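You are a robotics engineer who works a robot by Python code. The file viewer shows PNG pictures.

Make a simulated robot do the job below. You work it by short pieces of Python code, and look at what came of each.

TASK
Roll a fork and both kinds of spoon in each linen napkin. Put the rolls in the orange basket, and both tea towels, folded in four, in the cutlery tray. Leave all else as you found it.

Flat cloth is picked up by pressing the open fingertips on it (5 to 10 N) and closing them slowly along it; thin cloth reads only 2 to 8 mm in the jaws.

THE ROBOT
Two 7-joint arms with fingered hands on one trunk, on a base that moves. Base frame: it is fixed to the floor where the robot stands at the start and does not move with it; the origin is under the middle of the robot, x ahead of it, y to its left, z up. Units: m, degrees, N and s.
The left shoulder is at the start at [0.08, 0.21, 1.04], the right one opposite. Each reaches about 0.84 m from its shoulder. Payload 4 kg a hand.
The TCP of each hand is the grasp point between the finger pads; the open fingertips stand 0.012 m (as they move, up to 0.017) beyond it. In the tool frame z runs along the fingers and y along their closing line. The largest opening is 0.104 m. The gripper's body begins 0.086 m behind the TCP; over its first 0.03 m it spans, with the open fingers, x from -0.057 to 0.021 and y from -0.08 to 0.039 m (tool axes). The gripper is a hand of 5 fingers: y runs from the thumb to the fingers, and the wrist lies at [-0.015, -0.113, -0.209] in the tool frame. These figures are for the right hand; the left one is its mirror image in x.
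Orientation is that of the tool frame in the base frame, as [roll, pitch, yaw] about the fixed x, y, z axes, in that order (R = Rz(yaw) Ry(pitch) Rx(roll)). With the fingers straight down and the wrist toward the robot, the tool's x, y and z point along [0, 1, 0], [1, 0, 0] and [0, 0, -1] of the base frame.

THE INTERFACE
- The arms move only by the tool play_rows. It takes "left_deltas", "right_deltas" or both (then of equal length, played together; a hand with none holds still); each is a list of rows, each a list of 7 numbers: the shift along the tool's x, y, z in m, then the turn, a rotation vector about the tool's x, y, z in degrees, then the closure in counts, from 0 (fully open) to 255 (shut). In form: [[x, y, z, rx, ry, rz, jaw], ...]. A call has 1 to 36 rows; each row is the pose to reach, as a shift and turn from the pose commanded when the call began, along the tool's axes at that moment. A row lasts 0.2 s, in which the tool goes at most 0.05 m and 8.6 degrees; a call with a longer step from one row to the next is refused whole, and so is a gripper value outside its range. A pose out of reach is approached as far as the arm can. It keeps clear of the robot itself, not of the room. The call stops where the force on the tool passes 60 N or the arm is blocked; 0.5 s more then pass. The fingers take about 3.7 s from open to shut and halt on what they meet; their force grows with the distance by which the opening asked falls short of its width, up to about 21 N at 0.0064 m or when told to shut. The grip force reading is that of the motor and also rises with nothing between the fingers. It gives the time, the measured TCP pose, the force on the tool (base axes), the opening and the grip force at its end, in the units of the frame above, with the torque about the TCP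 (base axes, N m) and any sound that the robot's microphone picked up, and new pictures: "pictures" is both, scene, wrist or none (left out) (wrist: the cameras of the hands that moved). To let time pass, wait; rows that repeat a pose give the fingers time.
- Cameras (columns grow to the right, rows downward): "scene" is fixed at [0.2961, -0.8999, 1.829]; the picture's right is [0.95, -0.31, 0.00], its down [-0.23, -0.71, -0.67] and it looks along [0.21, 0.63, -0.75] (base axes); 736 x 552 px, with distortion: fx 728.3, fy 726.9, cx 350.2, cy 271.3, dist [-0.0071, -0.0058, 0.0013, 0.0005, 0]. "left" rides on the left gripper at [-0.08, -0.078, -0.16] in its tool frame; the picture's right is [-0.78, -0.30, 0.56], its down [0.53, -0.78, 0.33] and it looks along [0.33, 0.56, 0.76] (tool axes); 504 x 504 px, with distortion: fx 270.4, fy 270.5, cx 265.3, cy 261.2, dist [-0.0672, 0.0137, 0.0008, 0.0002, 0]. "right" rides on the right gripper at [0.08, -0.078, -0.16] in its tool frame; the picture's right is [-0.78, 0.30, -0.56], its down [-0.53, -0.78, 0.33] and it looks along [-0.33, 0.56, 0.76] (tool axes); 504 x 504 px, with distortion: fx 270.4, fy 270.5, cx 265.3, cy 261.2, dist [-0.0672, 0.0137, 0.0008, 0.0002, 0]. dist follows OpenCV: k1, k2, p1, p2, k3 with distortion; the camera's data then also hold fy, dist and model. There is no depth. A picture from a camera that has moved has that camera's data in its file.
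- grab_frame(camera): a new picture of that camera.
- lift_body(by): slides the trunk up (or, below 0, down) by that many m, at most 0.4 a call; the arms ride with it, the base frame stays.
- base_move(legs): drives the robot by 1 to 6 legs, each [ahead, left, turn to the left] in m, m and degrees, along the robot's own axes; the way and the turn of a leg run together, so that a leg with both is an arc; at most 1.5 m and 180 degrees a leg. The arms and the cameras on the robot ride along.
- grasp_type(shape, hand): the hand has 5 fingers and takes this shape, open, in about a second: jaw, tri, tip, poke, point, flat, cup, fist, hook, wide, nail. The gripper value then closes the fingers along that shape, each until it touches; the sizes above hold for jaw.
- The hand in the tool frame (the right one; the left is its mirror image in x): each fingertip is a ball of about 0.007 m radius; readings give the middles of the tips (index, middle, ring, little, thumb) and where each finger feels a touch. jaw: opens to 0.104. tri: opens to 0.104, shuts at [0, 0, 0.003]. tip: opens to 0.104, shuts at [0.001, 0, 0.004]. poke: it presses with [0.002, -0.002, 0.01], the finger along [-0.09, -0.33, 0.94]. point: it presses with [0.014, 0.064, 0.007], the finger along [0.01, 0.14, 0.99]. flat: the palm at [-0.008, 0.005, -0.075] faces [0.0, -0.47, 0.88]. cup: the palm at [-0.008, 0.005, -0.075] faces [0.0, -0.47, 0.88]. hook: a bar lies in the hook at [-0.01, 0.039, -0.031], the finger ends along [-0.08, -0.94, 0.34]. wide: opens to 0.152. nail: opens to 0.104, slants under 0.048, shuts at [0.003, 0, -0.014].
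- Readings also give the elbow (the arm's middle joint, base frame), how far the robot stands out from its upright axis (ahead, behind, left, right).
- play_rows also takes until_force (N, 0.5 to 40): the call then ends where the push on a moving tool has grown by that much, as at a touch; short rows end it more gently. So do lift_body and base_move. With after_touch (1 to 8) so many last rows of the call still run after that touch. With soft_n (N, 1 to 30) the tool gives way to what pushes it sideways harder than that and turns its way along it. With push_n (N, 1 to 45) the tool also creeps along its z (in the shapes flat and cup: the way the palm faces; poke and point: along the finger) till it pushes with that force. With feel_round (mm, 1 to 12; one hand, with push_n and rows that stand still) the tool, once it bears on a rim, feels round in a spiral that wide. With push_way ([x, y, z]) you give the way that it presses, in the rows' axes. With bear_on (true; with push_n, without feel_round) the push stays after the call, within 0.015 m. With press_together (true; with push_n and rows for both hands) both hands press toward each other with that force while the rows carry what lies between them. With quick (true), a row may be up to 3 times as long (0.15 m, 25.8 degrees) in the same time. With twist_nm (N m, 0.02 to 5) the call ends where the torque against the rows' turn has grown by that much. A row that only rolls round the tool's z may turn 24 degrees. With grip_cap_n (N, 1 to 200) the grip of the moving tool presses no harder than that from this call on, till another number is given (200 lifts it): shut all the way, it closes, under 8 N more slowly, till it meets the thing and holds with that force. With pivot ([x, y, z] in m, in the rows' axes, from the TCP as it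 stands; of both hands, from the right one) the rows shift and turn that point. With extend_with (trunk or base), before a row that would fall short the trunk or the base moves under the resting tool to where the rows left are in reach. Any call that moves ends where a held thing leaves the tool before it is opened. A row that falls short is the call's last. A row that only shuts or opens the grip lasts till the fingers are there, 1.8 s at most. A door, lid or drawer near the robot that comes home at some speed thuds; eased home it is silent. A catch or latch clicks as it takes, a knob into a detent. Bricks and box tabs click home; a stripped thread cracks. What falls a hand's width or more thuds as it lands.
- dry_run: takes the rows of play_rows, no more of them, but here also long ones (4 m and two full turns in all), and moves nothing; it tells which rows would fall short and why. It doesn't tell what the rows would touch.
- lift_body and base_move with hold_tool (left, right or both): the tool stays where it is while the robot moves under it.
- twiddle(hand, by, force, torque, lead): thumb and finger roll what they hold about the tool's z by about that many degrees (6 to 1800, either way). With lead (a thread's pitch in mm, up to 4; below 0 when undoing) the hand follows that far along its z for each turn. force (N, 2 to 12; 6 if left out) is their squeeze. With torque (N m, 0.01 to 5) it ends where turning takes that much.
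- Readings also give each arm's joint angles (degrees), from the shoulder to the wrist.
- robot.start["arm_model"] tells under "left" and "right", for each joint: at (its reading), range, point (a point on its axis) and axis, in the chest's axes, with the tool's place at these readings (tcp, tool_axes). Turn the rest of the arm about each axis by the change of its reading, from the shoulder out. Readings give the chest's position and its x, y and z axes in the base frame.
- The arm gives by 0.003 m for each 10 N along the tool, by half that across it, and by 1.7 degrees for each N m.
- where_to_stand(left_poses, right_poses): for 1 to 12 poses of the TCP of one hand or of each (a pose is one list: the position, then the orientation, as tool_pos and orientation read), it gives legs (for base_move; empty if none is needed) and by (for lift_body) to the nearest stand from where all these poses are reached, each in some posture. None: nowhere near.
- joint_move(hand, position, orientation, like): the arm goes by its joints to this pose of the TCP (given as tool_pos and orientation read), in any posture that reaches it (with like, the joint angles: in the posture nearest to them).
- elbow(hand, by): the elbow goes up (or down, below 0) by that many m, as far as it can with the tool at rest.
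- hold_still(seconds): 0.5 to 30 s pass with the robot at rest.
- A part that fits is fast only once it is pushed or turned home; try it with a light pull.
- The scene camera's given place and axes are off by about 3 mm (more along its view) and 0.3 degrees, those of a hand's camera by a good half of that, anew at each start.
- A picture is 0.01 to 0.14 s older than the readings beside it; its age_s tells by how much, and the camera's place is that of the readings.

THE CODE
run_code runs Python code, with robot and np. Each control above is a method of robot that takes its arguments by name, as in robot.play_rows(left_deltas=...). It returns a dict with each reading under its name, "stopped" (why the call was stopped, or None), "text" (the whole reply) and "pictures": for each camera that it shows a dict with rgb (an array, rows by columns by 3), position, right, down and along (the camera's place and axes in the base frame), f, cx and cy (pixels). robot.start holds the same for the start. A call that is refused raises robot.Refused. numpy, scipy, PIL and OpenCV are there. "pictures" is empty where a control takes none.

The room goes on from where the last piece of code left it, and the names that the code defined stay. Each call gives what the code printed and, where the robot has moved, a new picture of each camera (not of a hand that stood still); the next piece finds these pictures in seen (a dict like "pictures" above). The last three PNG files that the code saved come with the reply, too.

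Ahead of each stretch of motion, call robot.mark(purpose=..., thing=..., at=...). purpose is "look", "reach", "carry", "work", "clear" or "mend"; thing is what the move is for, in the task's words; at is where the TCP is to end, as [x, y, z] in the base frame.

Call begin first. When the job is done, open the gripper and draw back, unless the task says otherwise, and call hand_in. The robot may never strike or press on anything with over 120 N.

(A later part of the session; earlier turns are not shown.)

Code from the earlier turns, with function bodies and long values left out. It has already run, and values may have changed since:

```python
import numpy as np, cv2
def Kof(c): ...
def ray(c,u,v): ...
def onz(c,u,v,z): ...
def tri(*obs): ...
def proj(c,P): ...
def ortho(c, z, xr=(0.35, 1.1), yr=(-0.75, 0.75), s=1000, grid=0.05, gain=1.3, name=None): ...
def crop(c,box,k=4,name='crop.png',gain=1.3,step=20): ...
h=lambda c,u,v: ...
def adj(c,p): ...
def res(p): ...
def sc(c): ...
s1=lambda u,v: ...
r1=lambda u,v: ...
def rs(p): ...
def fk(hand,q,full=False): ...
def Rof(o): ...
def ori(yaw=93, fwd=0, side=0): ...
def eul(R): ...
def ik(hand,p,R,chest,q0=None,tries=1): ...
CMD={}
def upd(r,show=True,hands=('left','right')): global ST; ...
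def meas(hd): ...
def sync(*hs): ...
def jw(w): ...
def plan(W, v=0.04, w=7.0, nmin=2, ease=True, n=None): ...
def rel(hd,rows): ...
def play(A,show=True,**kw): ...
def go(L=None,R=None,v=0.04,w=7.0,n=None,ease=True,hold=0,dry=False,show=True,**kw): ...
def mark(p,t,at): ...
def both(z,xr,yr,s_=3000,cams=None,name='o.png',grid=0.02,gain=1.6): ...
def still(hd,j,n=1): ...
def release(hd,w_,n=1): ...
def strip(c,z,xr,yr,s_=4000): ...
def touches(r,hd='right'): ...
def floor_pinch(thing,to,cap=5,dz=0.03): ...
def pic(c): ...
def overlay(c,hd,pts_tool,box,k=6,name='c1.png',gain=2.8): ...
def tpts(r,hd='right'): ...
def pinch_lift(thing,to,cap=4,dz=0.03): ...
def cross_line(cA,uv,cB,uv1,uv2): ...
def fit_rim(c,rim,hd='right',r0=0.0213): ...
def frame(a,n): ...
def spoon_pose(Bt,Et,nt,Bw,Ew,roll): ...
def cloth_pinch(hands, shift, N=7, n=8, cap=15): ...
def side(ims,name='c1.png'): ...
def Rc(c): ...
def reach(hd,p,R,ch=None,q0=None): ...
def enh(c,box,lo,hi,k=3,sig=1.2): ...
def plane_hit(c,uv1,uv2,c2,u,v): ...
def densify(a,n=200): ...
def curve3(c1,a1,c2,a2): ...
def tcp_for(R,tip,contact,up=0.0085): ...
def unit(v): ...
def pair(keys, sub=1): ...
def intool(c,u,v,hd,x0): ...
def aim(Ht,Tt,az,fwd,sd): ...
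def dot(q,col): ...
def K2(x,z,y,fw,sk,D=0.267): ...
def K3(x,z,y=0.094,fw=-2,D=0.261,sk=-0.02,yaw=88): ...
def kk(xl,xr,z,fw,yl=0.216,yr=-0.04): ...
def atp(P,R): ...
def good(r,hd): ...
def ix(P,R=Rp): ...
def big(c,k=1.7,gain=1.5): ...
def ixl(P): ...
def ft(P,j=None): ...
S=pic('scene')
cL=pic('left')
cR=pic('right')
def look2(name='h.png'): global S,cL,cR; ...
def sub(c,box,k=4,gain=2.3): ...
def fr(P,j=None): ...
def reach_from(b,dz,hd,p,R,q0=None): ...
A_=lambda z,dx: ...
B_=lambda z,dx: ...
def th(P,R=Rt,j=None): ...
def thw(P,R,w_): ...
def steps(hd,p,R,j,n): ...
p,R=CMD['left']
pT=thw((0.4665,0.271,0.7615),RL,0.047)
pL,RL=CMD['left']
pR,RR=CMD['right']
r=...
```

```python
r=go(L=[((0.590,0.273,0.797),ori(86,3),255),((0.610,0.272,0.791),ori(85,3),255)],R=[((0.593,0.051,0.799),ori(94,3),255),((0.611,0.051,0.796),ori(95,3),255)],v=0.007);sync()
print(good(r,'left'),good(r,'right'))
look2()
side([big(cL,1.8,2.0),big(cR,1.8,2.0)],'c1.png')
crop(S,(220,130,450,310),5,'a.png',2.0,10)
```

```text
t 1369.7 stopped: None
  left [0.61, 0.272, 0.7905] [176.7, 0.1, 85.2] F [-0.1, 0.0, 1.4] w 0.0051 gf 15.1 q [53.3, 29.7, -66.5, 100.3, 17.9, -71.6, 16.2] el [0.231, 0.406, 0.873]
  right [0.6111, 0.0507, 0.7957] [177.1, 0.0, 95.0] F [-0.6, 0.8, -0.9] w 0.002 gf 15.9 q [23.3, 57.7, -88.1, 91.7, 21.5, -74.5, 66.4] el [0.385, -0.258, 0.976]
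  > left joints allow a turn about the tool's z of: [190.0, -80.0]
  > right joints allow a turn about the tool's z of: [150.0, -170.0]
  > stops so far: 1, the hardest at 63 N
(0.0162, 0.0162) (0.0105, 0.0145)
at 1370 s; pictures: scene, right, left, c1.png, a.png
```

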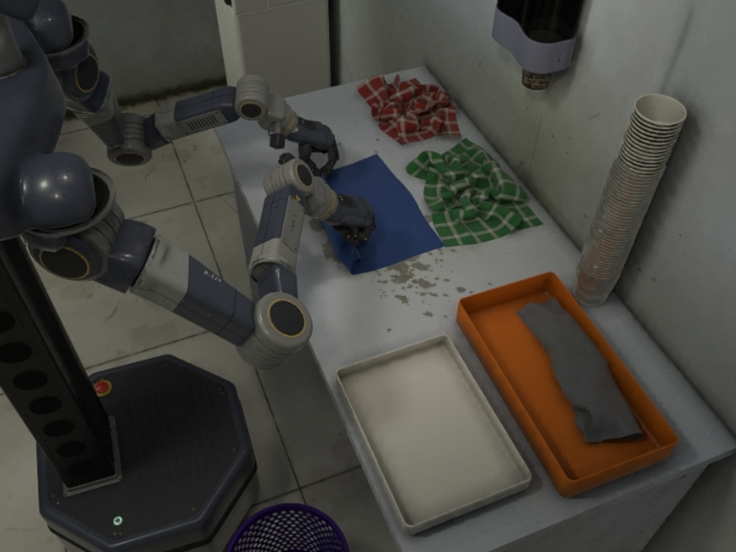

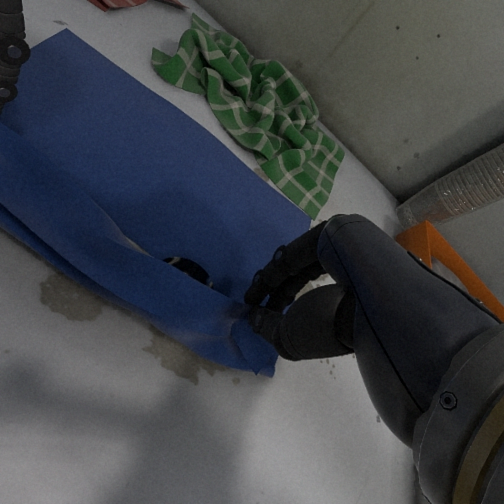

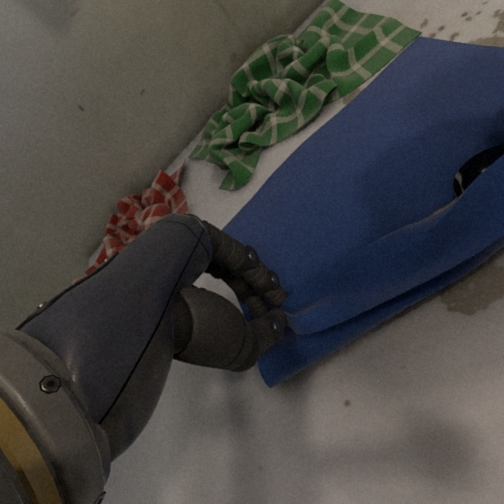

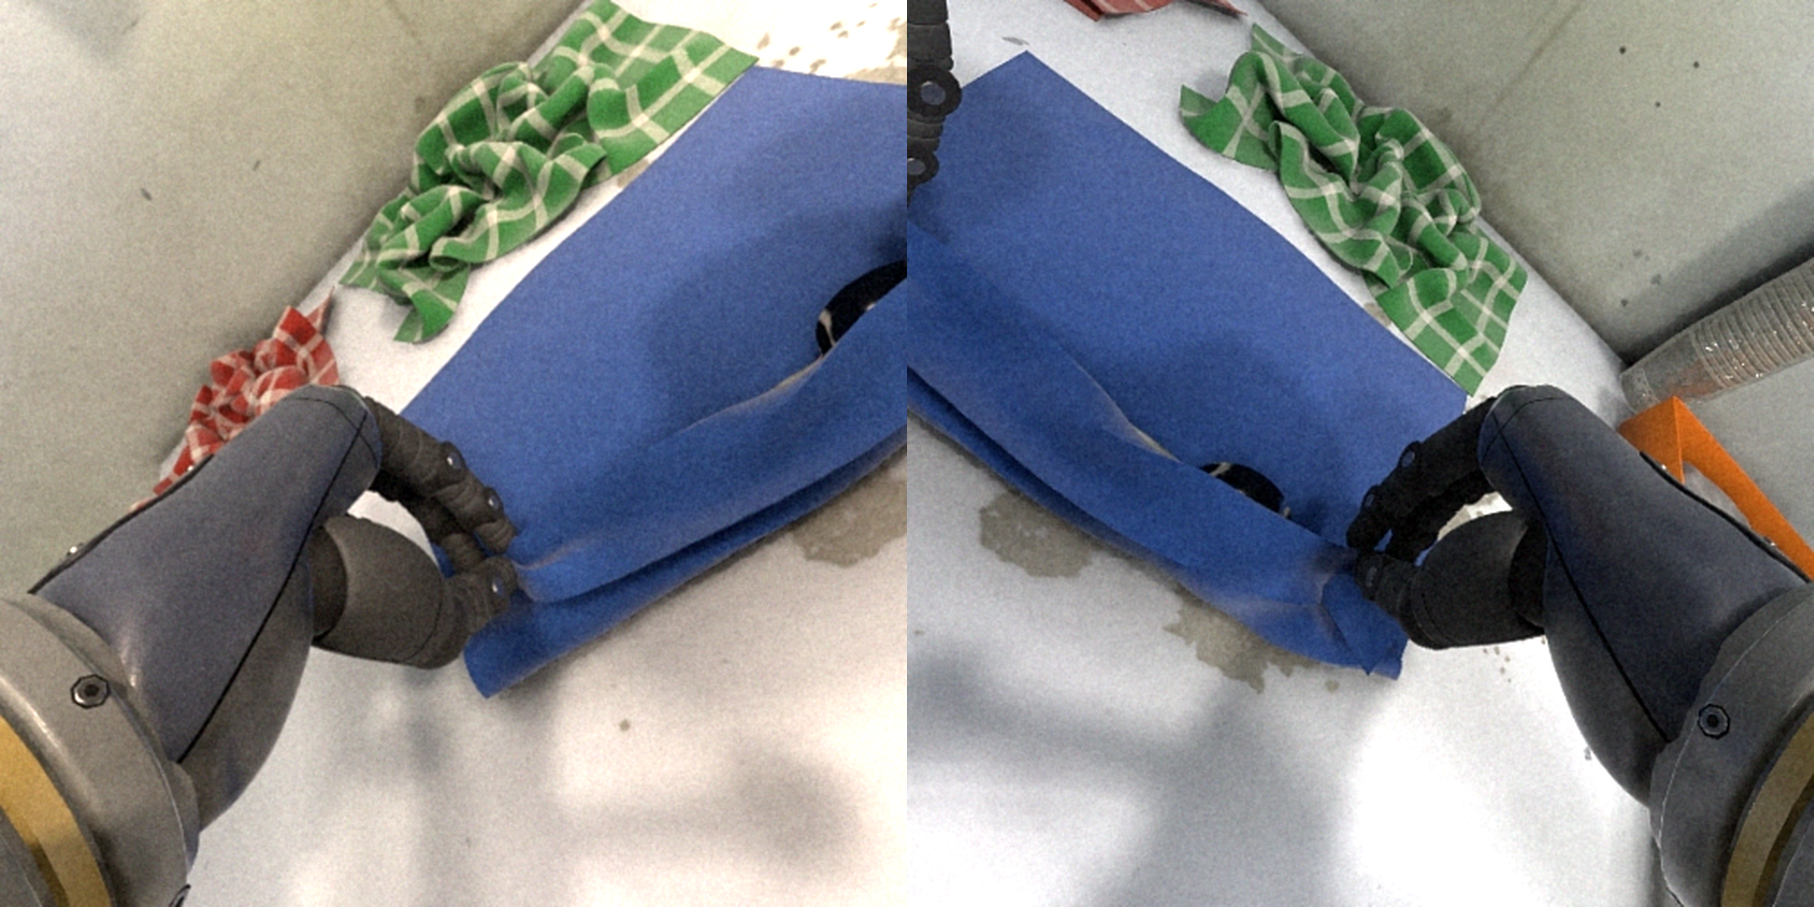

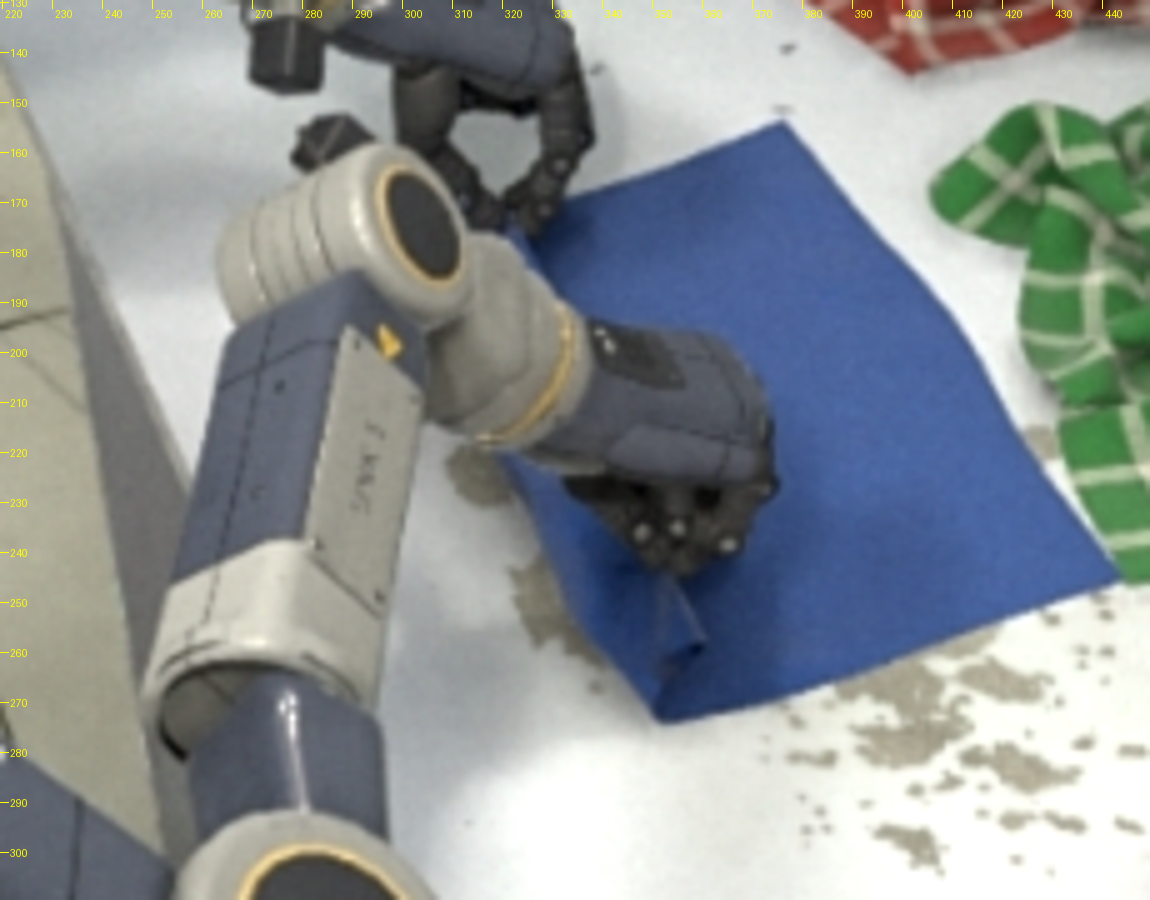

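```python
both(0.757,(0.52,0.80),(-0.03,0.35),s_=3000,cams=[cL,cR],name='o.png',grid=0.02,gain=2.4)
print(tri((cL,458,178),(cR,164,260)))
for z in (0.765,0.775,0.785):print(onz(cR,185,257,z).round(3),onz(cL,485,150,z).round(3))
```

```text
(array([0.6125, 0.1245, 0.7786]), [0.0031, 0.0031])
[0.629 0.113 0.765] [0.629 0.093 0.765]
[0.623 0.114 0.775] [0.623 0.099 0.775]
[0.617 0.114 0.785] [0.617 0.105 0.785]
at 1370 s; pictures: o.png
```

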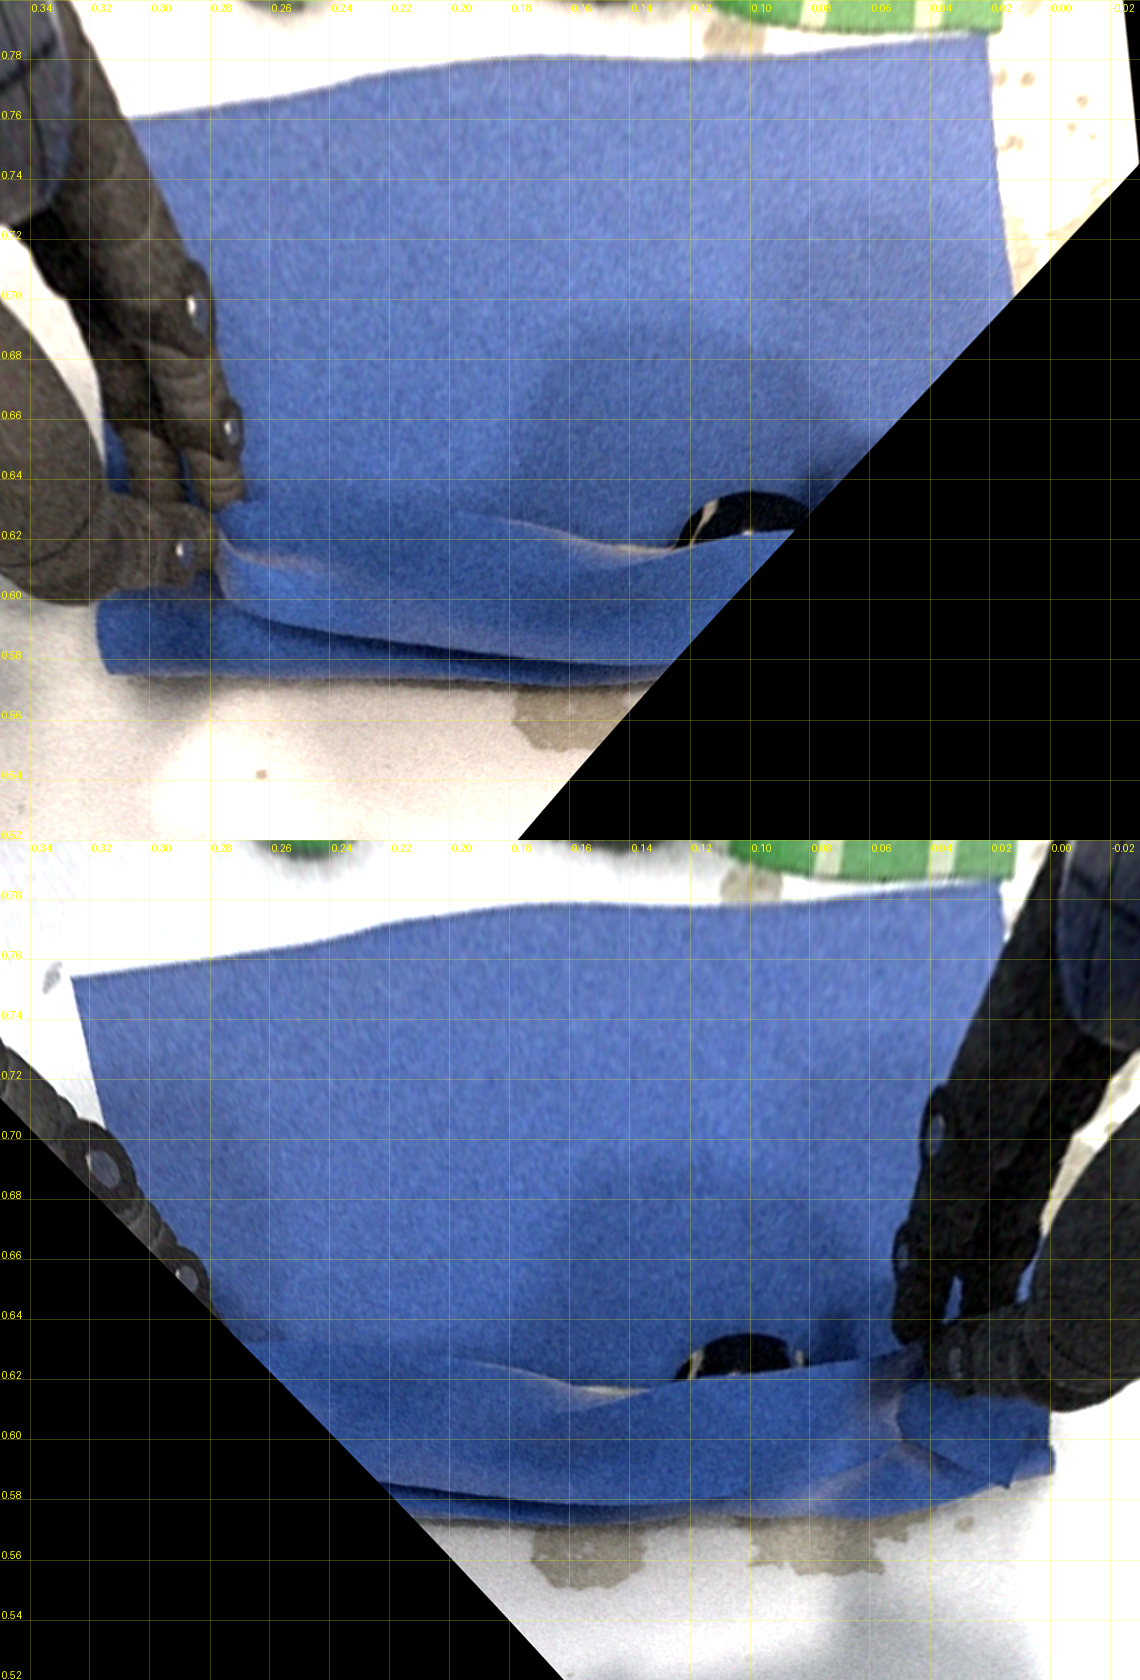

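```python
RL=ori(85,3);RR=ori(95,3)
r=go(L=[((0.620,0.272,0.775),RL,255)],R=[((0.624,0.051,0.783),RR,255)],v=0.006);sync()
print(good(r,'left'),good(r,'right'))
mark('clear','linen napkin',[0.60,0.05,0.83])
pL,_=CMD['left'];pR,_=CMD['right']
r=play({'left':[(pL+[0.003*i,0,0],RL,jw(0.008*i)) for i in range(1,5)],'right':[(pR+[0.003*i,0,0],RR,jw(0.008*i)) for i in range(1,5)]},show=False)
pL,_=CMD['left'];pR,_=CMD['right']
r=go(L=[(pL+[0,0,0.03],RL,jw(0.04)),((0.60,0.27,0.835),ori(80,3),jw(0.05))],R=[(pR+[0,0,0.03],RR,jw(0.04)),((0.60,0.055,0.835),ori(100,3),jw(0.05))],v=0.015)
look2()
side([big(cL,1.8,2.0),big(cR,1.8,2.0)],'c1.png')
crop(S,(220,130,450,310),5,'a.png',2.0,10)
both(0.77,(0.52,0.80),(-0.03,0.35),s_=3000,cams=[cL,cR],name='o.png',grid=0.02,gain=2.4)
```

```text
t 1371.2 stopped: None
  left [0.6201, 0.2724, 0.7747] [177.2, 0.0, 84.9] F [-0.7, -0.8, 0.7] w 0.0051 gf 15.9 q [52.4, 30.8, -67.4, 96.2, 18.6, -68.3, 16.4] el [0.236, 0.409, 0.876]
  right [0.6239, 0.0513, 0.7838] [177.1, 0.0, 95.0] F [-0.9, 0.7, -1.2] w 0.002 gf 15.8 q [22.3, 57.8, -88.6, 87.7, 21.6, -71.2, 66.2] el [0.388, -0.254, 0.978]
  > left joints allow a turn about the tool's z of: [180.0, -90.0]
  > right joints allow a turn about the tool's z of: [130.0, -150.0]
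  > stops so far: 1, the hardest at 63 N
(0.0162, 0.0162) (0.0105, 0.0145)
t 1374.4 stopped: None
  left [0.5999, 0.2695, 0.8352] [177.0, 0.1, 79.9] F [0.0, -0.8, 0.3] w 0.0491 gf 0.1 q [53.5, 35.9, -65.0, 105.3, 26.7, -77.9, 13.8] el [0.247, 0.428, 0.89]
  right [0.6002, 0.0552, 0.8345] [176.6, 0.2, 99.8] F [0.0, -0.5, -0.8] w 0.0499 gf 0.1 q [24.3, 61.5, -86.2, 97.2, 26.5, -76.9, 62.3] el [0.392, -0.266, 0.993]
  > left joints allow a turn about the tool's z of: [190.0, -70.0]
  > right joints allow a turn about the tool's z of: [130.0, -200.0]
  > stops so far: 1, the hardest at 63 N
at 1374 s; pictures: scene, right, left, c1.png, a.png, o.png
```

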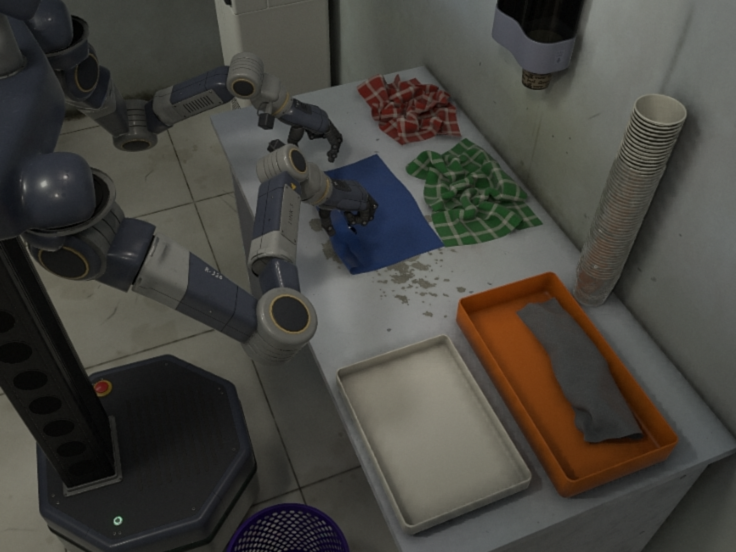

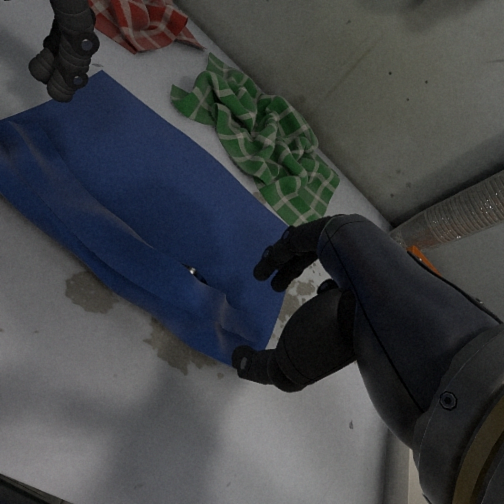

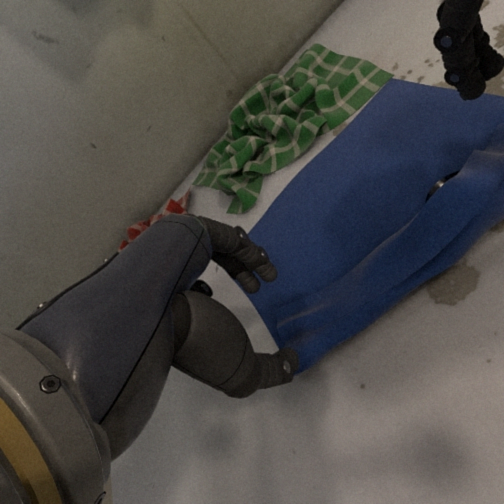

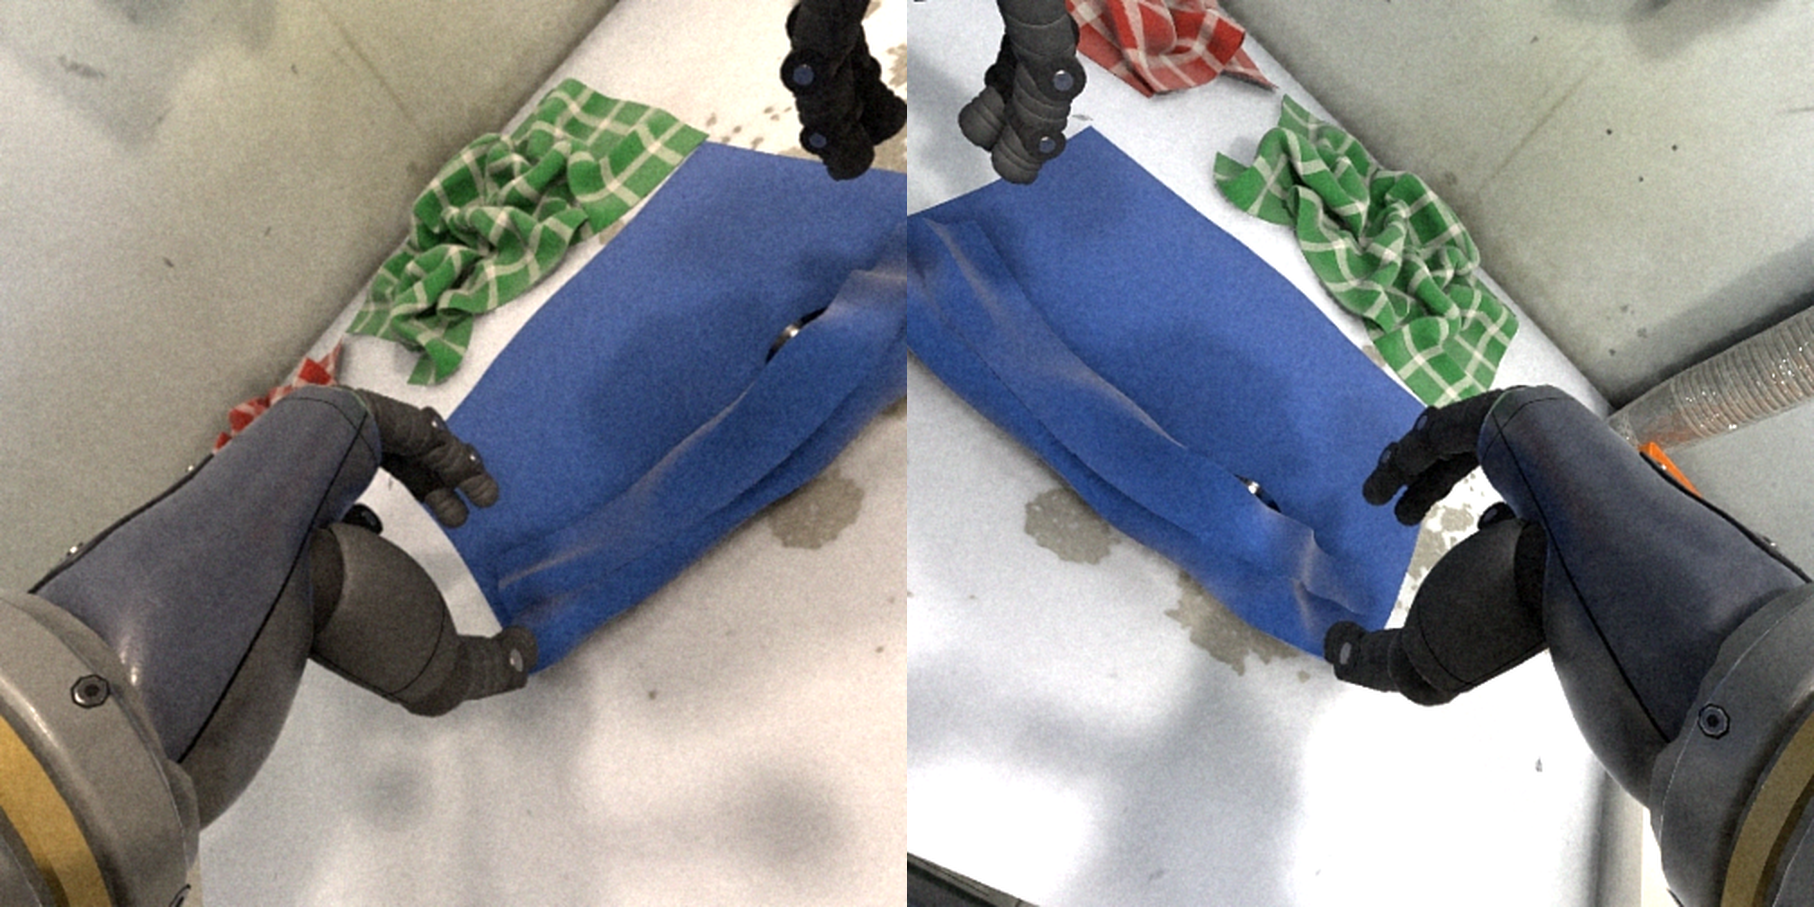

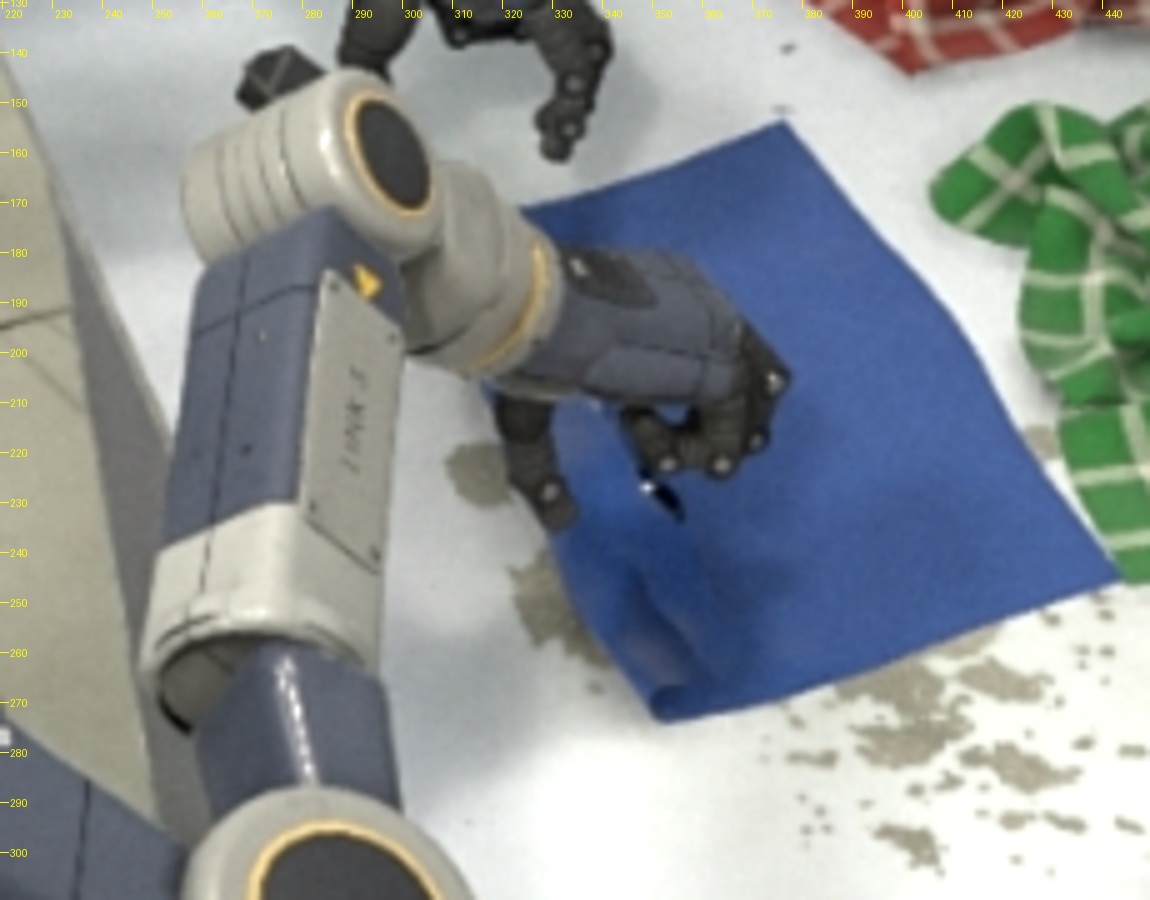

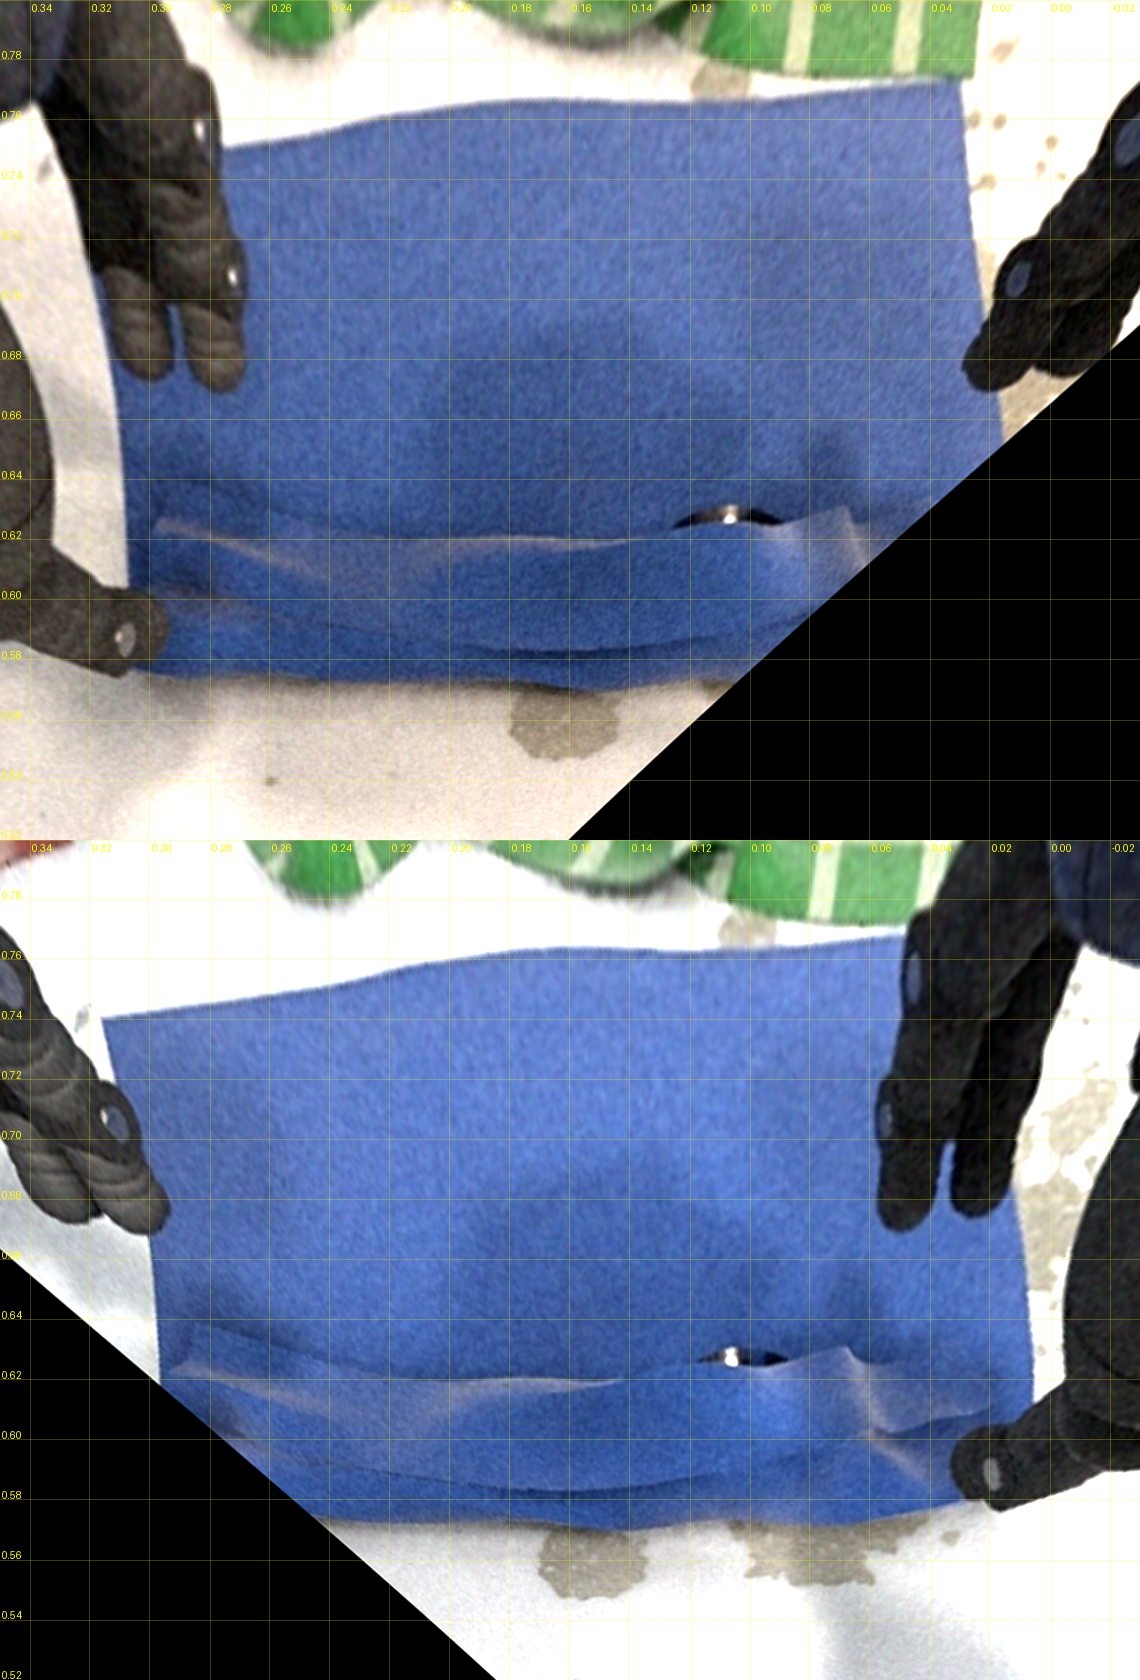

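```python
RL=ori(78,0,0);RR=ori(102,0,0)
for s_ in (12,-12):
    print(s_,ori(78,0,s_).apply([0,0,-0.16]).round(3))
RL=ori(78,0,12) if ori(78,0,12).apply([0,0,-1])[1]>0 else ori(78,0,-12)
RR=ori(102,0,12) if ori(102,0,12).apply([0,0,-1])[1]<0 else ori(102,0,-12)
pL=np.array([0.590,0.228,0.789]);pR=np.array([0.590,0.098,0.800])
print('cams',pL+RL.apply([-0.08,-0.078,-0.16]),pR+RR.apply([0.08,-0.078,-0.16]))
mark('work','linen napkin',[0.652,0.098,0.768])
r=go(L=[(pL+[0,0.005,0.015],RL,jw(0.016)),(pL,RL,jw(0.006))],R=[(pR+[0,-0.005,0.015],RR,jw(0.016)),(pR,RR,jw(0.006))],v=0.012,dry=True)
```

```text
12 [-0.007 -0.033  0.157]
-12 [0.007 0.033 0.157]
cams [0.50435138 0.20021423 0.96213655] [0.50435138 0.12578577 0.97313655]
8 rows; every row is in reach
left fingertips at the last pose, as now bent (base frame): [[0.619, 0.211, 0.787], [0.623, 0.228, 0.783], [0.59, 0.264, 0.839], [0.592, 0.276, 0.842], [0.558, 0.233, 0.786]]
right fingertips at the last pose, as now bent (base frame): [[0.619, 0.115, 0.797], [0.623, 0.097, 0.794], [0.59, 0.062, 0.849], [0.592, 0.05, 0.852], [0.558, 0.092, 0.796]]
at 1374 s; pictures: scene
```

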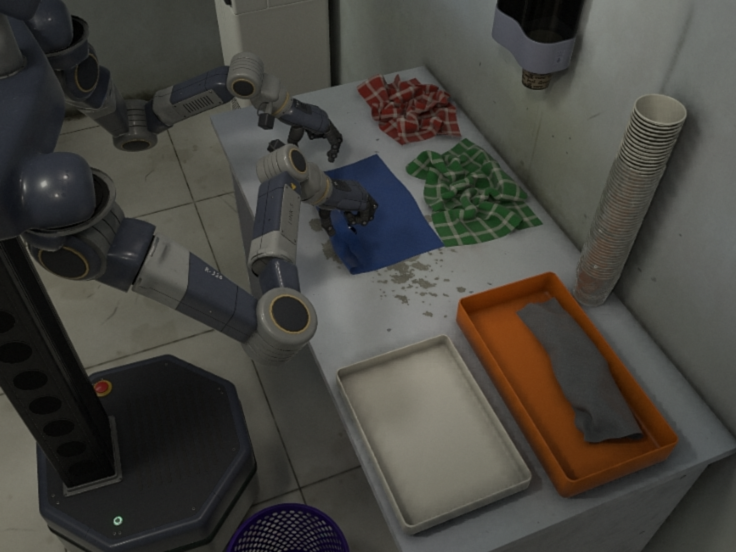

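```python
r=go(L=[(pL+[0,0.005,0.015],RL,jw(0.016)),(pL,RL,jw(0.006))],R=[(pR+[0,-0.005,0.015],RR,jw(0.016)),(pR,RR,jw(0.006))],v=0.012)
cL0,cR0=cL,cR
look2()
side([crop(cL,(180,180,504,440),3,None,2.4,20),crop(cR,(40,160,364,420),3,None,2.4,20)],'c1.png')
crop(S,(280,150,400,290),7,'a.png',2.2,10)
both(0.776,(0.54,0.68),(0.0,0.33),s_=4000,cams=[cL,cR,cL0],name='o.png',grid=0.02,gain=2.6)
```

```text
t 1376.4 stopped: None
  left [0.5894, 0.2279, 0.7888] [-179.9, 11.9, 77.9] F [0.7, 0.5, 0.4] w 0.0073 gf 0.1 q [53.2, 29.4, -64.3, 99.0, 34.0, -72.1, 10.3] el [0.23, 0.404, 0.872]
  right [0.5899, 0.0982, 0.799] [-179.9, -11.8, 101.8] F [0.1, -1.1, 0.5] w 0.0086 gf 8.7 q [24.2, 54.9, -85.1, 92.0, 30.0, -65.1, 61.2] el [0.375, -0.257, 0.963]
  > left joints allow a turn about the tool's z of: [180.0, -150.0]
  > right joints allow a turn about the tool's z of: [160.0, -160.0]
  > stops so far: 1, the hardest at 63 N
at 1376 s; pictures: scene, right, left, c1.png, a.png, o.png
```

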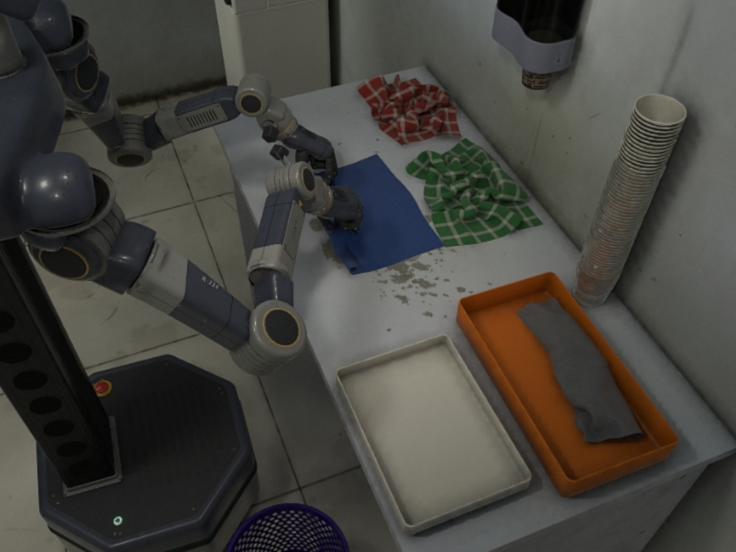

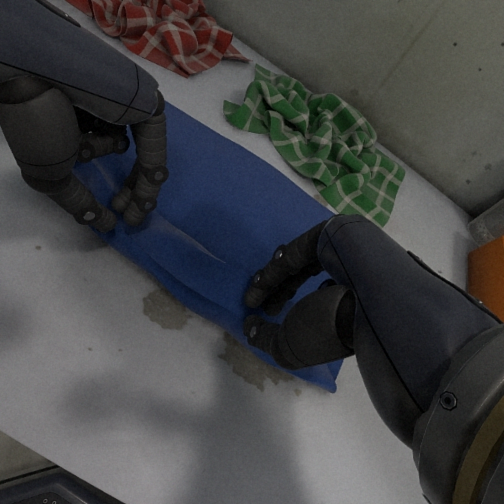

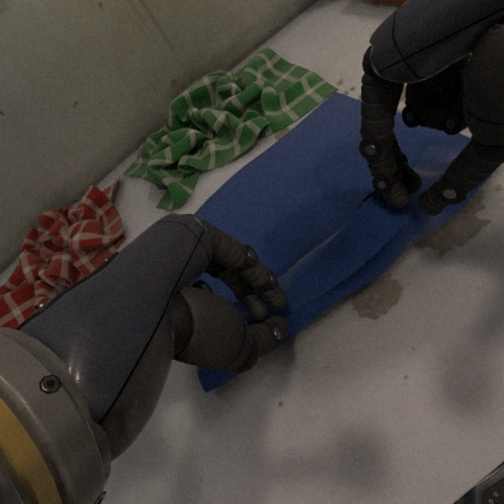

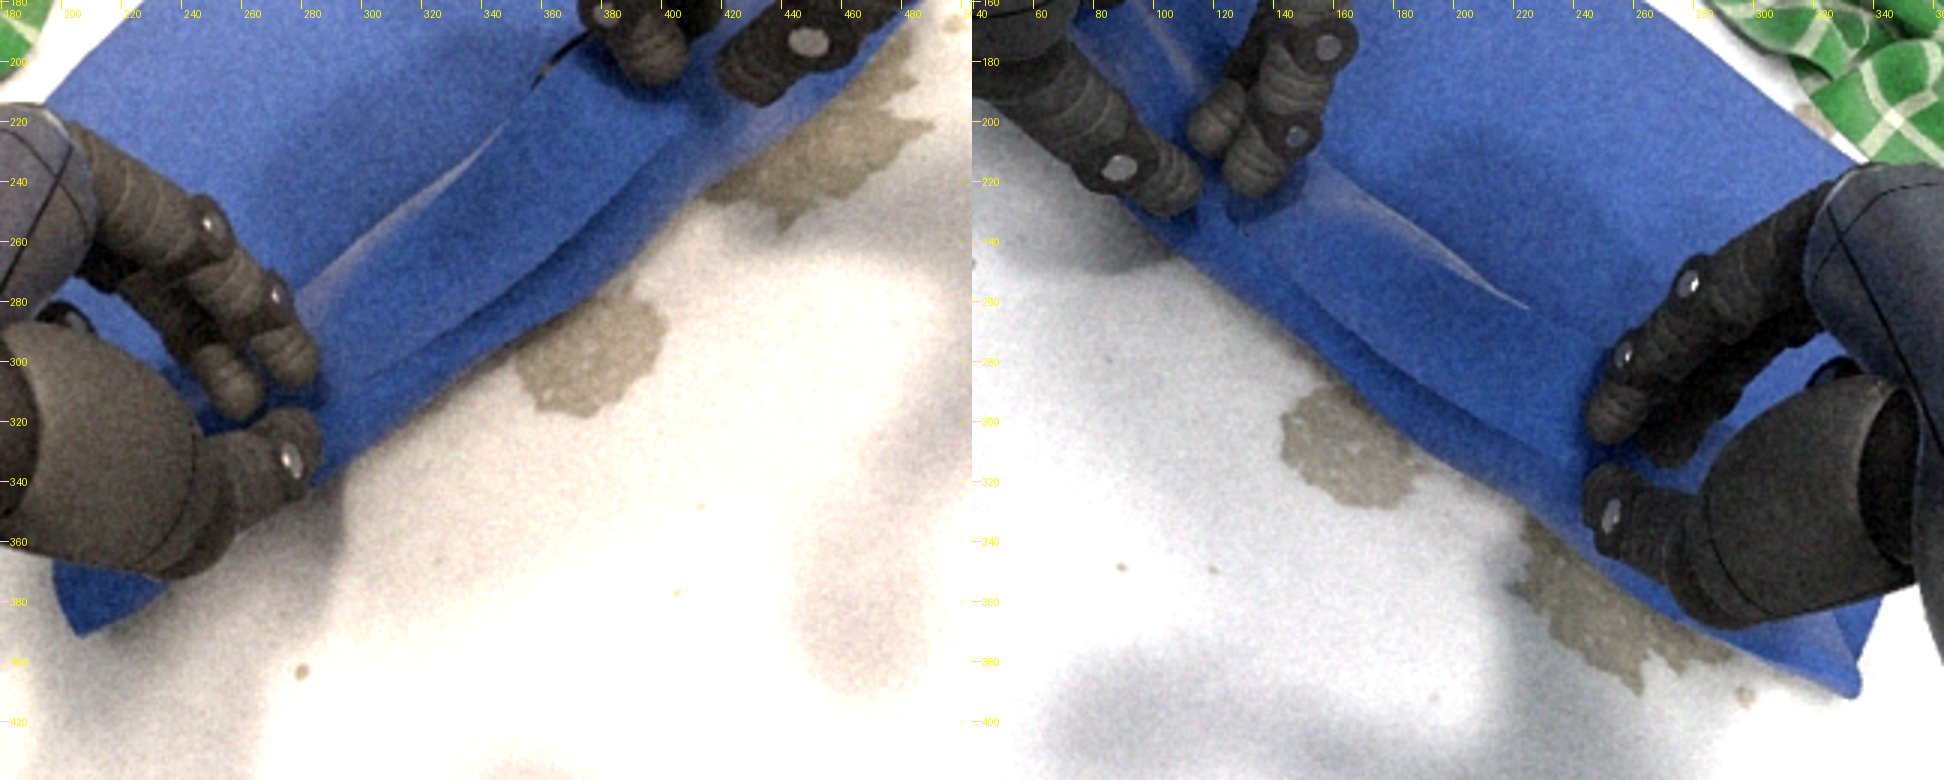

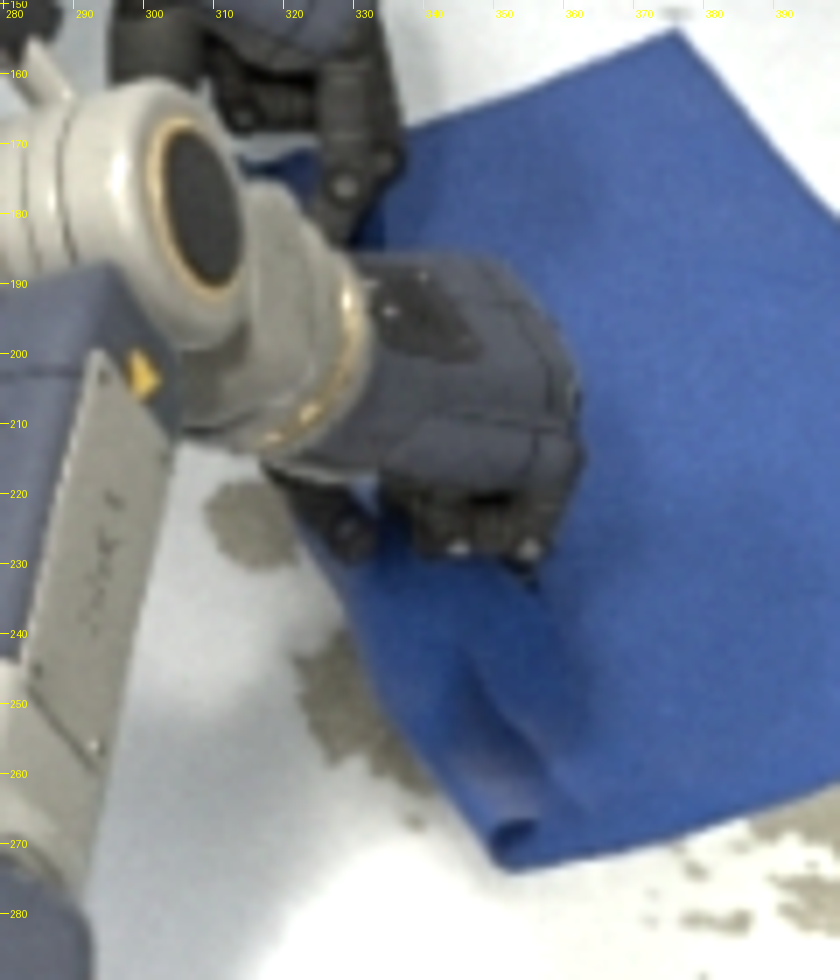

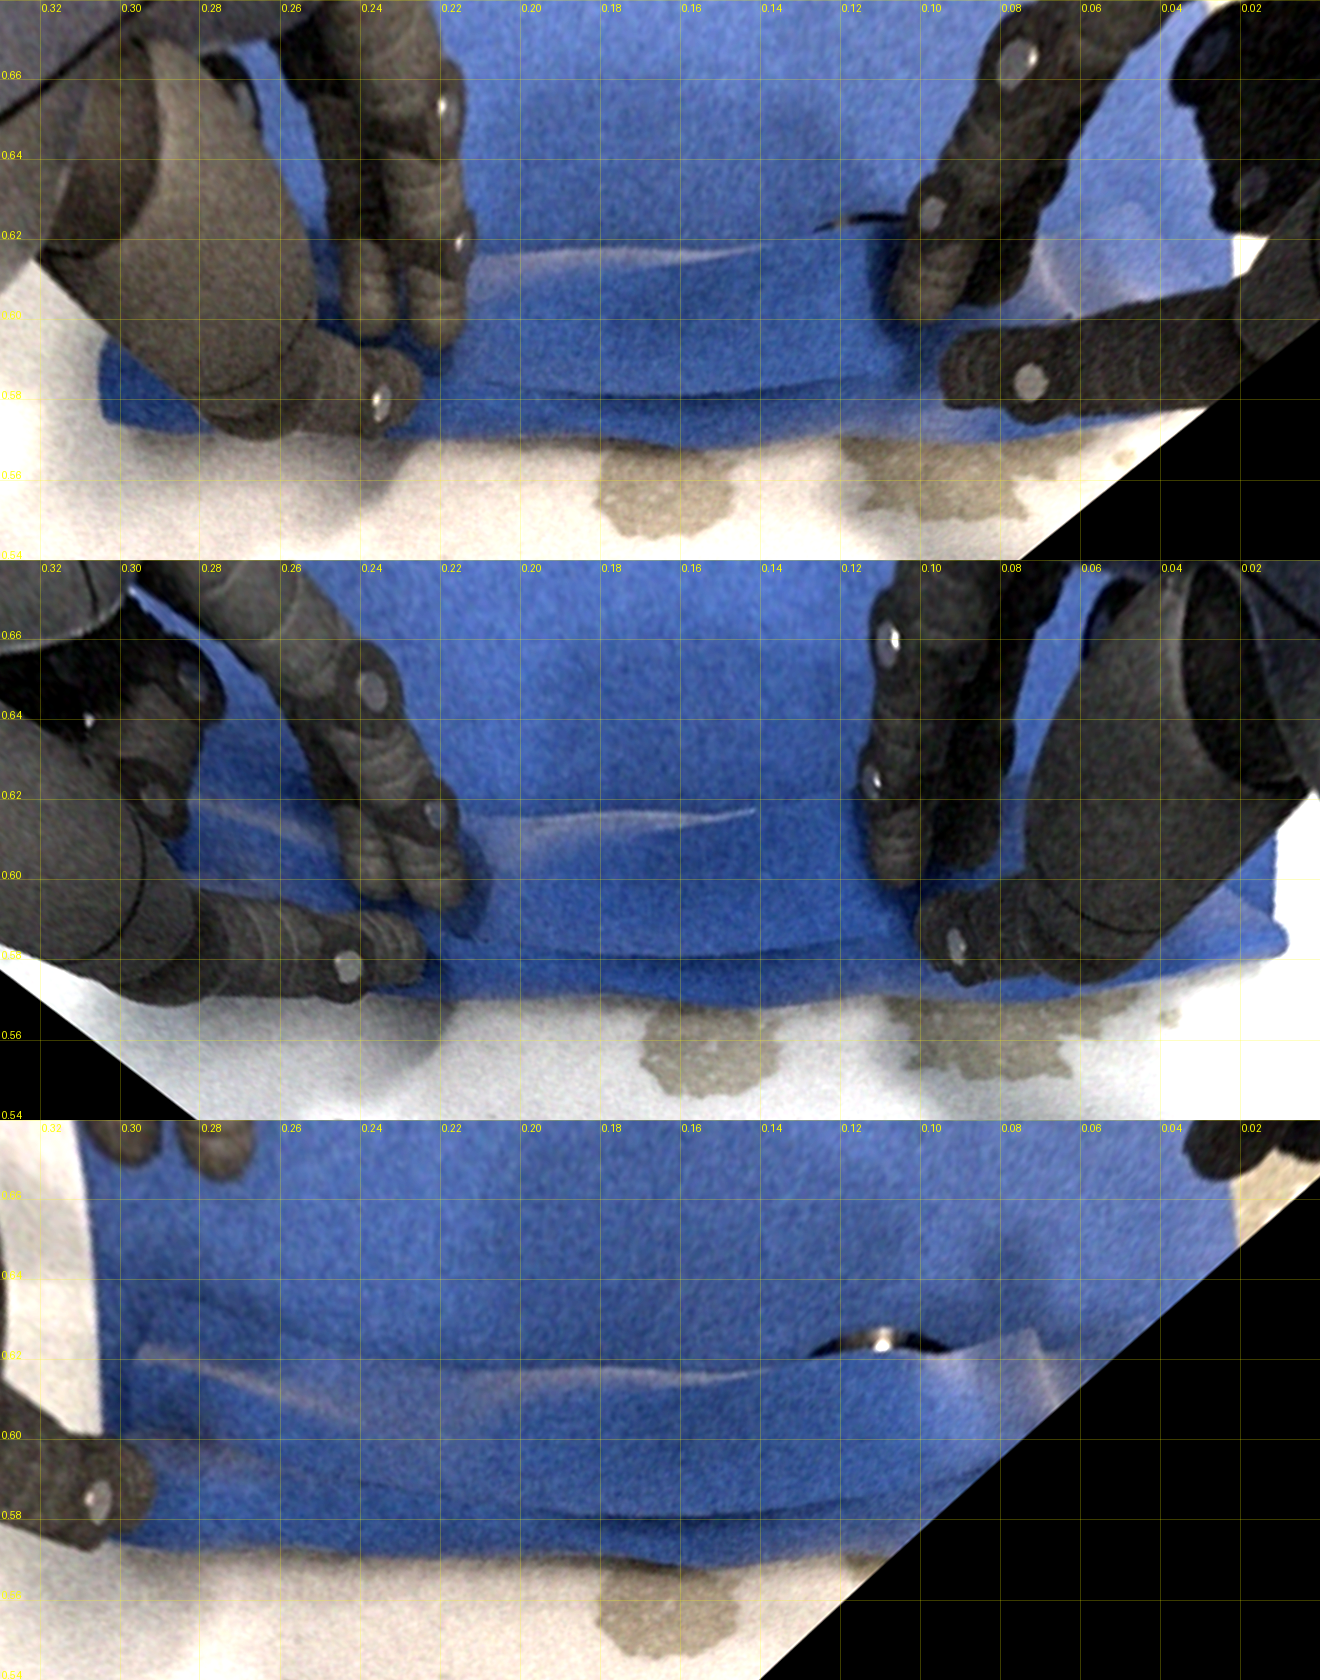

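```python
r=go(L=[((0.581,0.226,0.786),RL,None),((0.582,0.226,0.779),RL,None),((0.600,0.226,0.779),RL,None)],R=[((0.581,0.100,0.797),RR,None),((0.582,0.100,0.790),RR,None),((0.600,0.100,0.790),RR,None)],v=0.005)
look2()
side([crop(cL,(180,180,504,440),3,None,2.4,20),crop(cR,(40,160,364,420),3,None,2.4,20)],'c1.png')
both(0.776,(0.54,0.68),(0.0,0.33),s_=4000,cams=[cL,cR],name='o.png',grid=0.02,gain=2.6)
```

```text
t 1378.5 stopped: None
  left [0.5997, 0.2262, 0.7793] [-179.8, 11.9, 77.9] F [-0.5, 0.0, 1.4] w 0.0068 gf 0.0 q [51.3, 30.0, -63.7, 95.8, 34.0, -69.7, 10.1] el [0.236, 0.403, 0.874]
  right [0.6, 0.1005, 0.7899] [-179.9, -11.8, 101.8] F [-0.6, -0.8, -0.9] w 0.0068 gf 0.1 q [23.1, 55.0, -85.3, 88.8, 30.3, -62.6, 60.7] el [0.378, -0.253, 0.965]
  > left joints allow a turn about the tool's z of: [170.0, -90.0]
  > right joints allow a turn about the tool's z of: [140.0, -140.0]
  > stops so far: 1, the hardest at 63 N
at 1379 s; pictures: scene, right, left, c1.png, o.png
```

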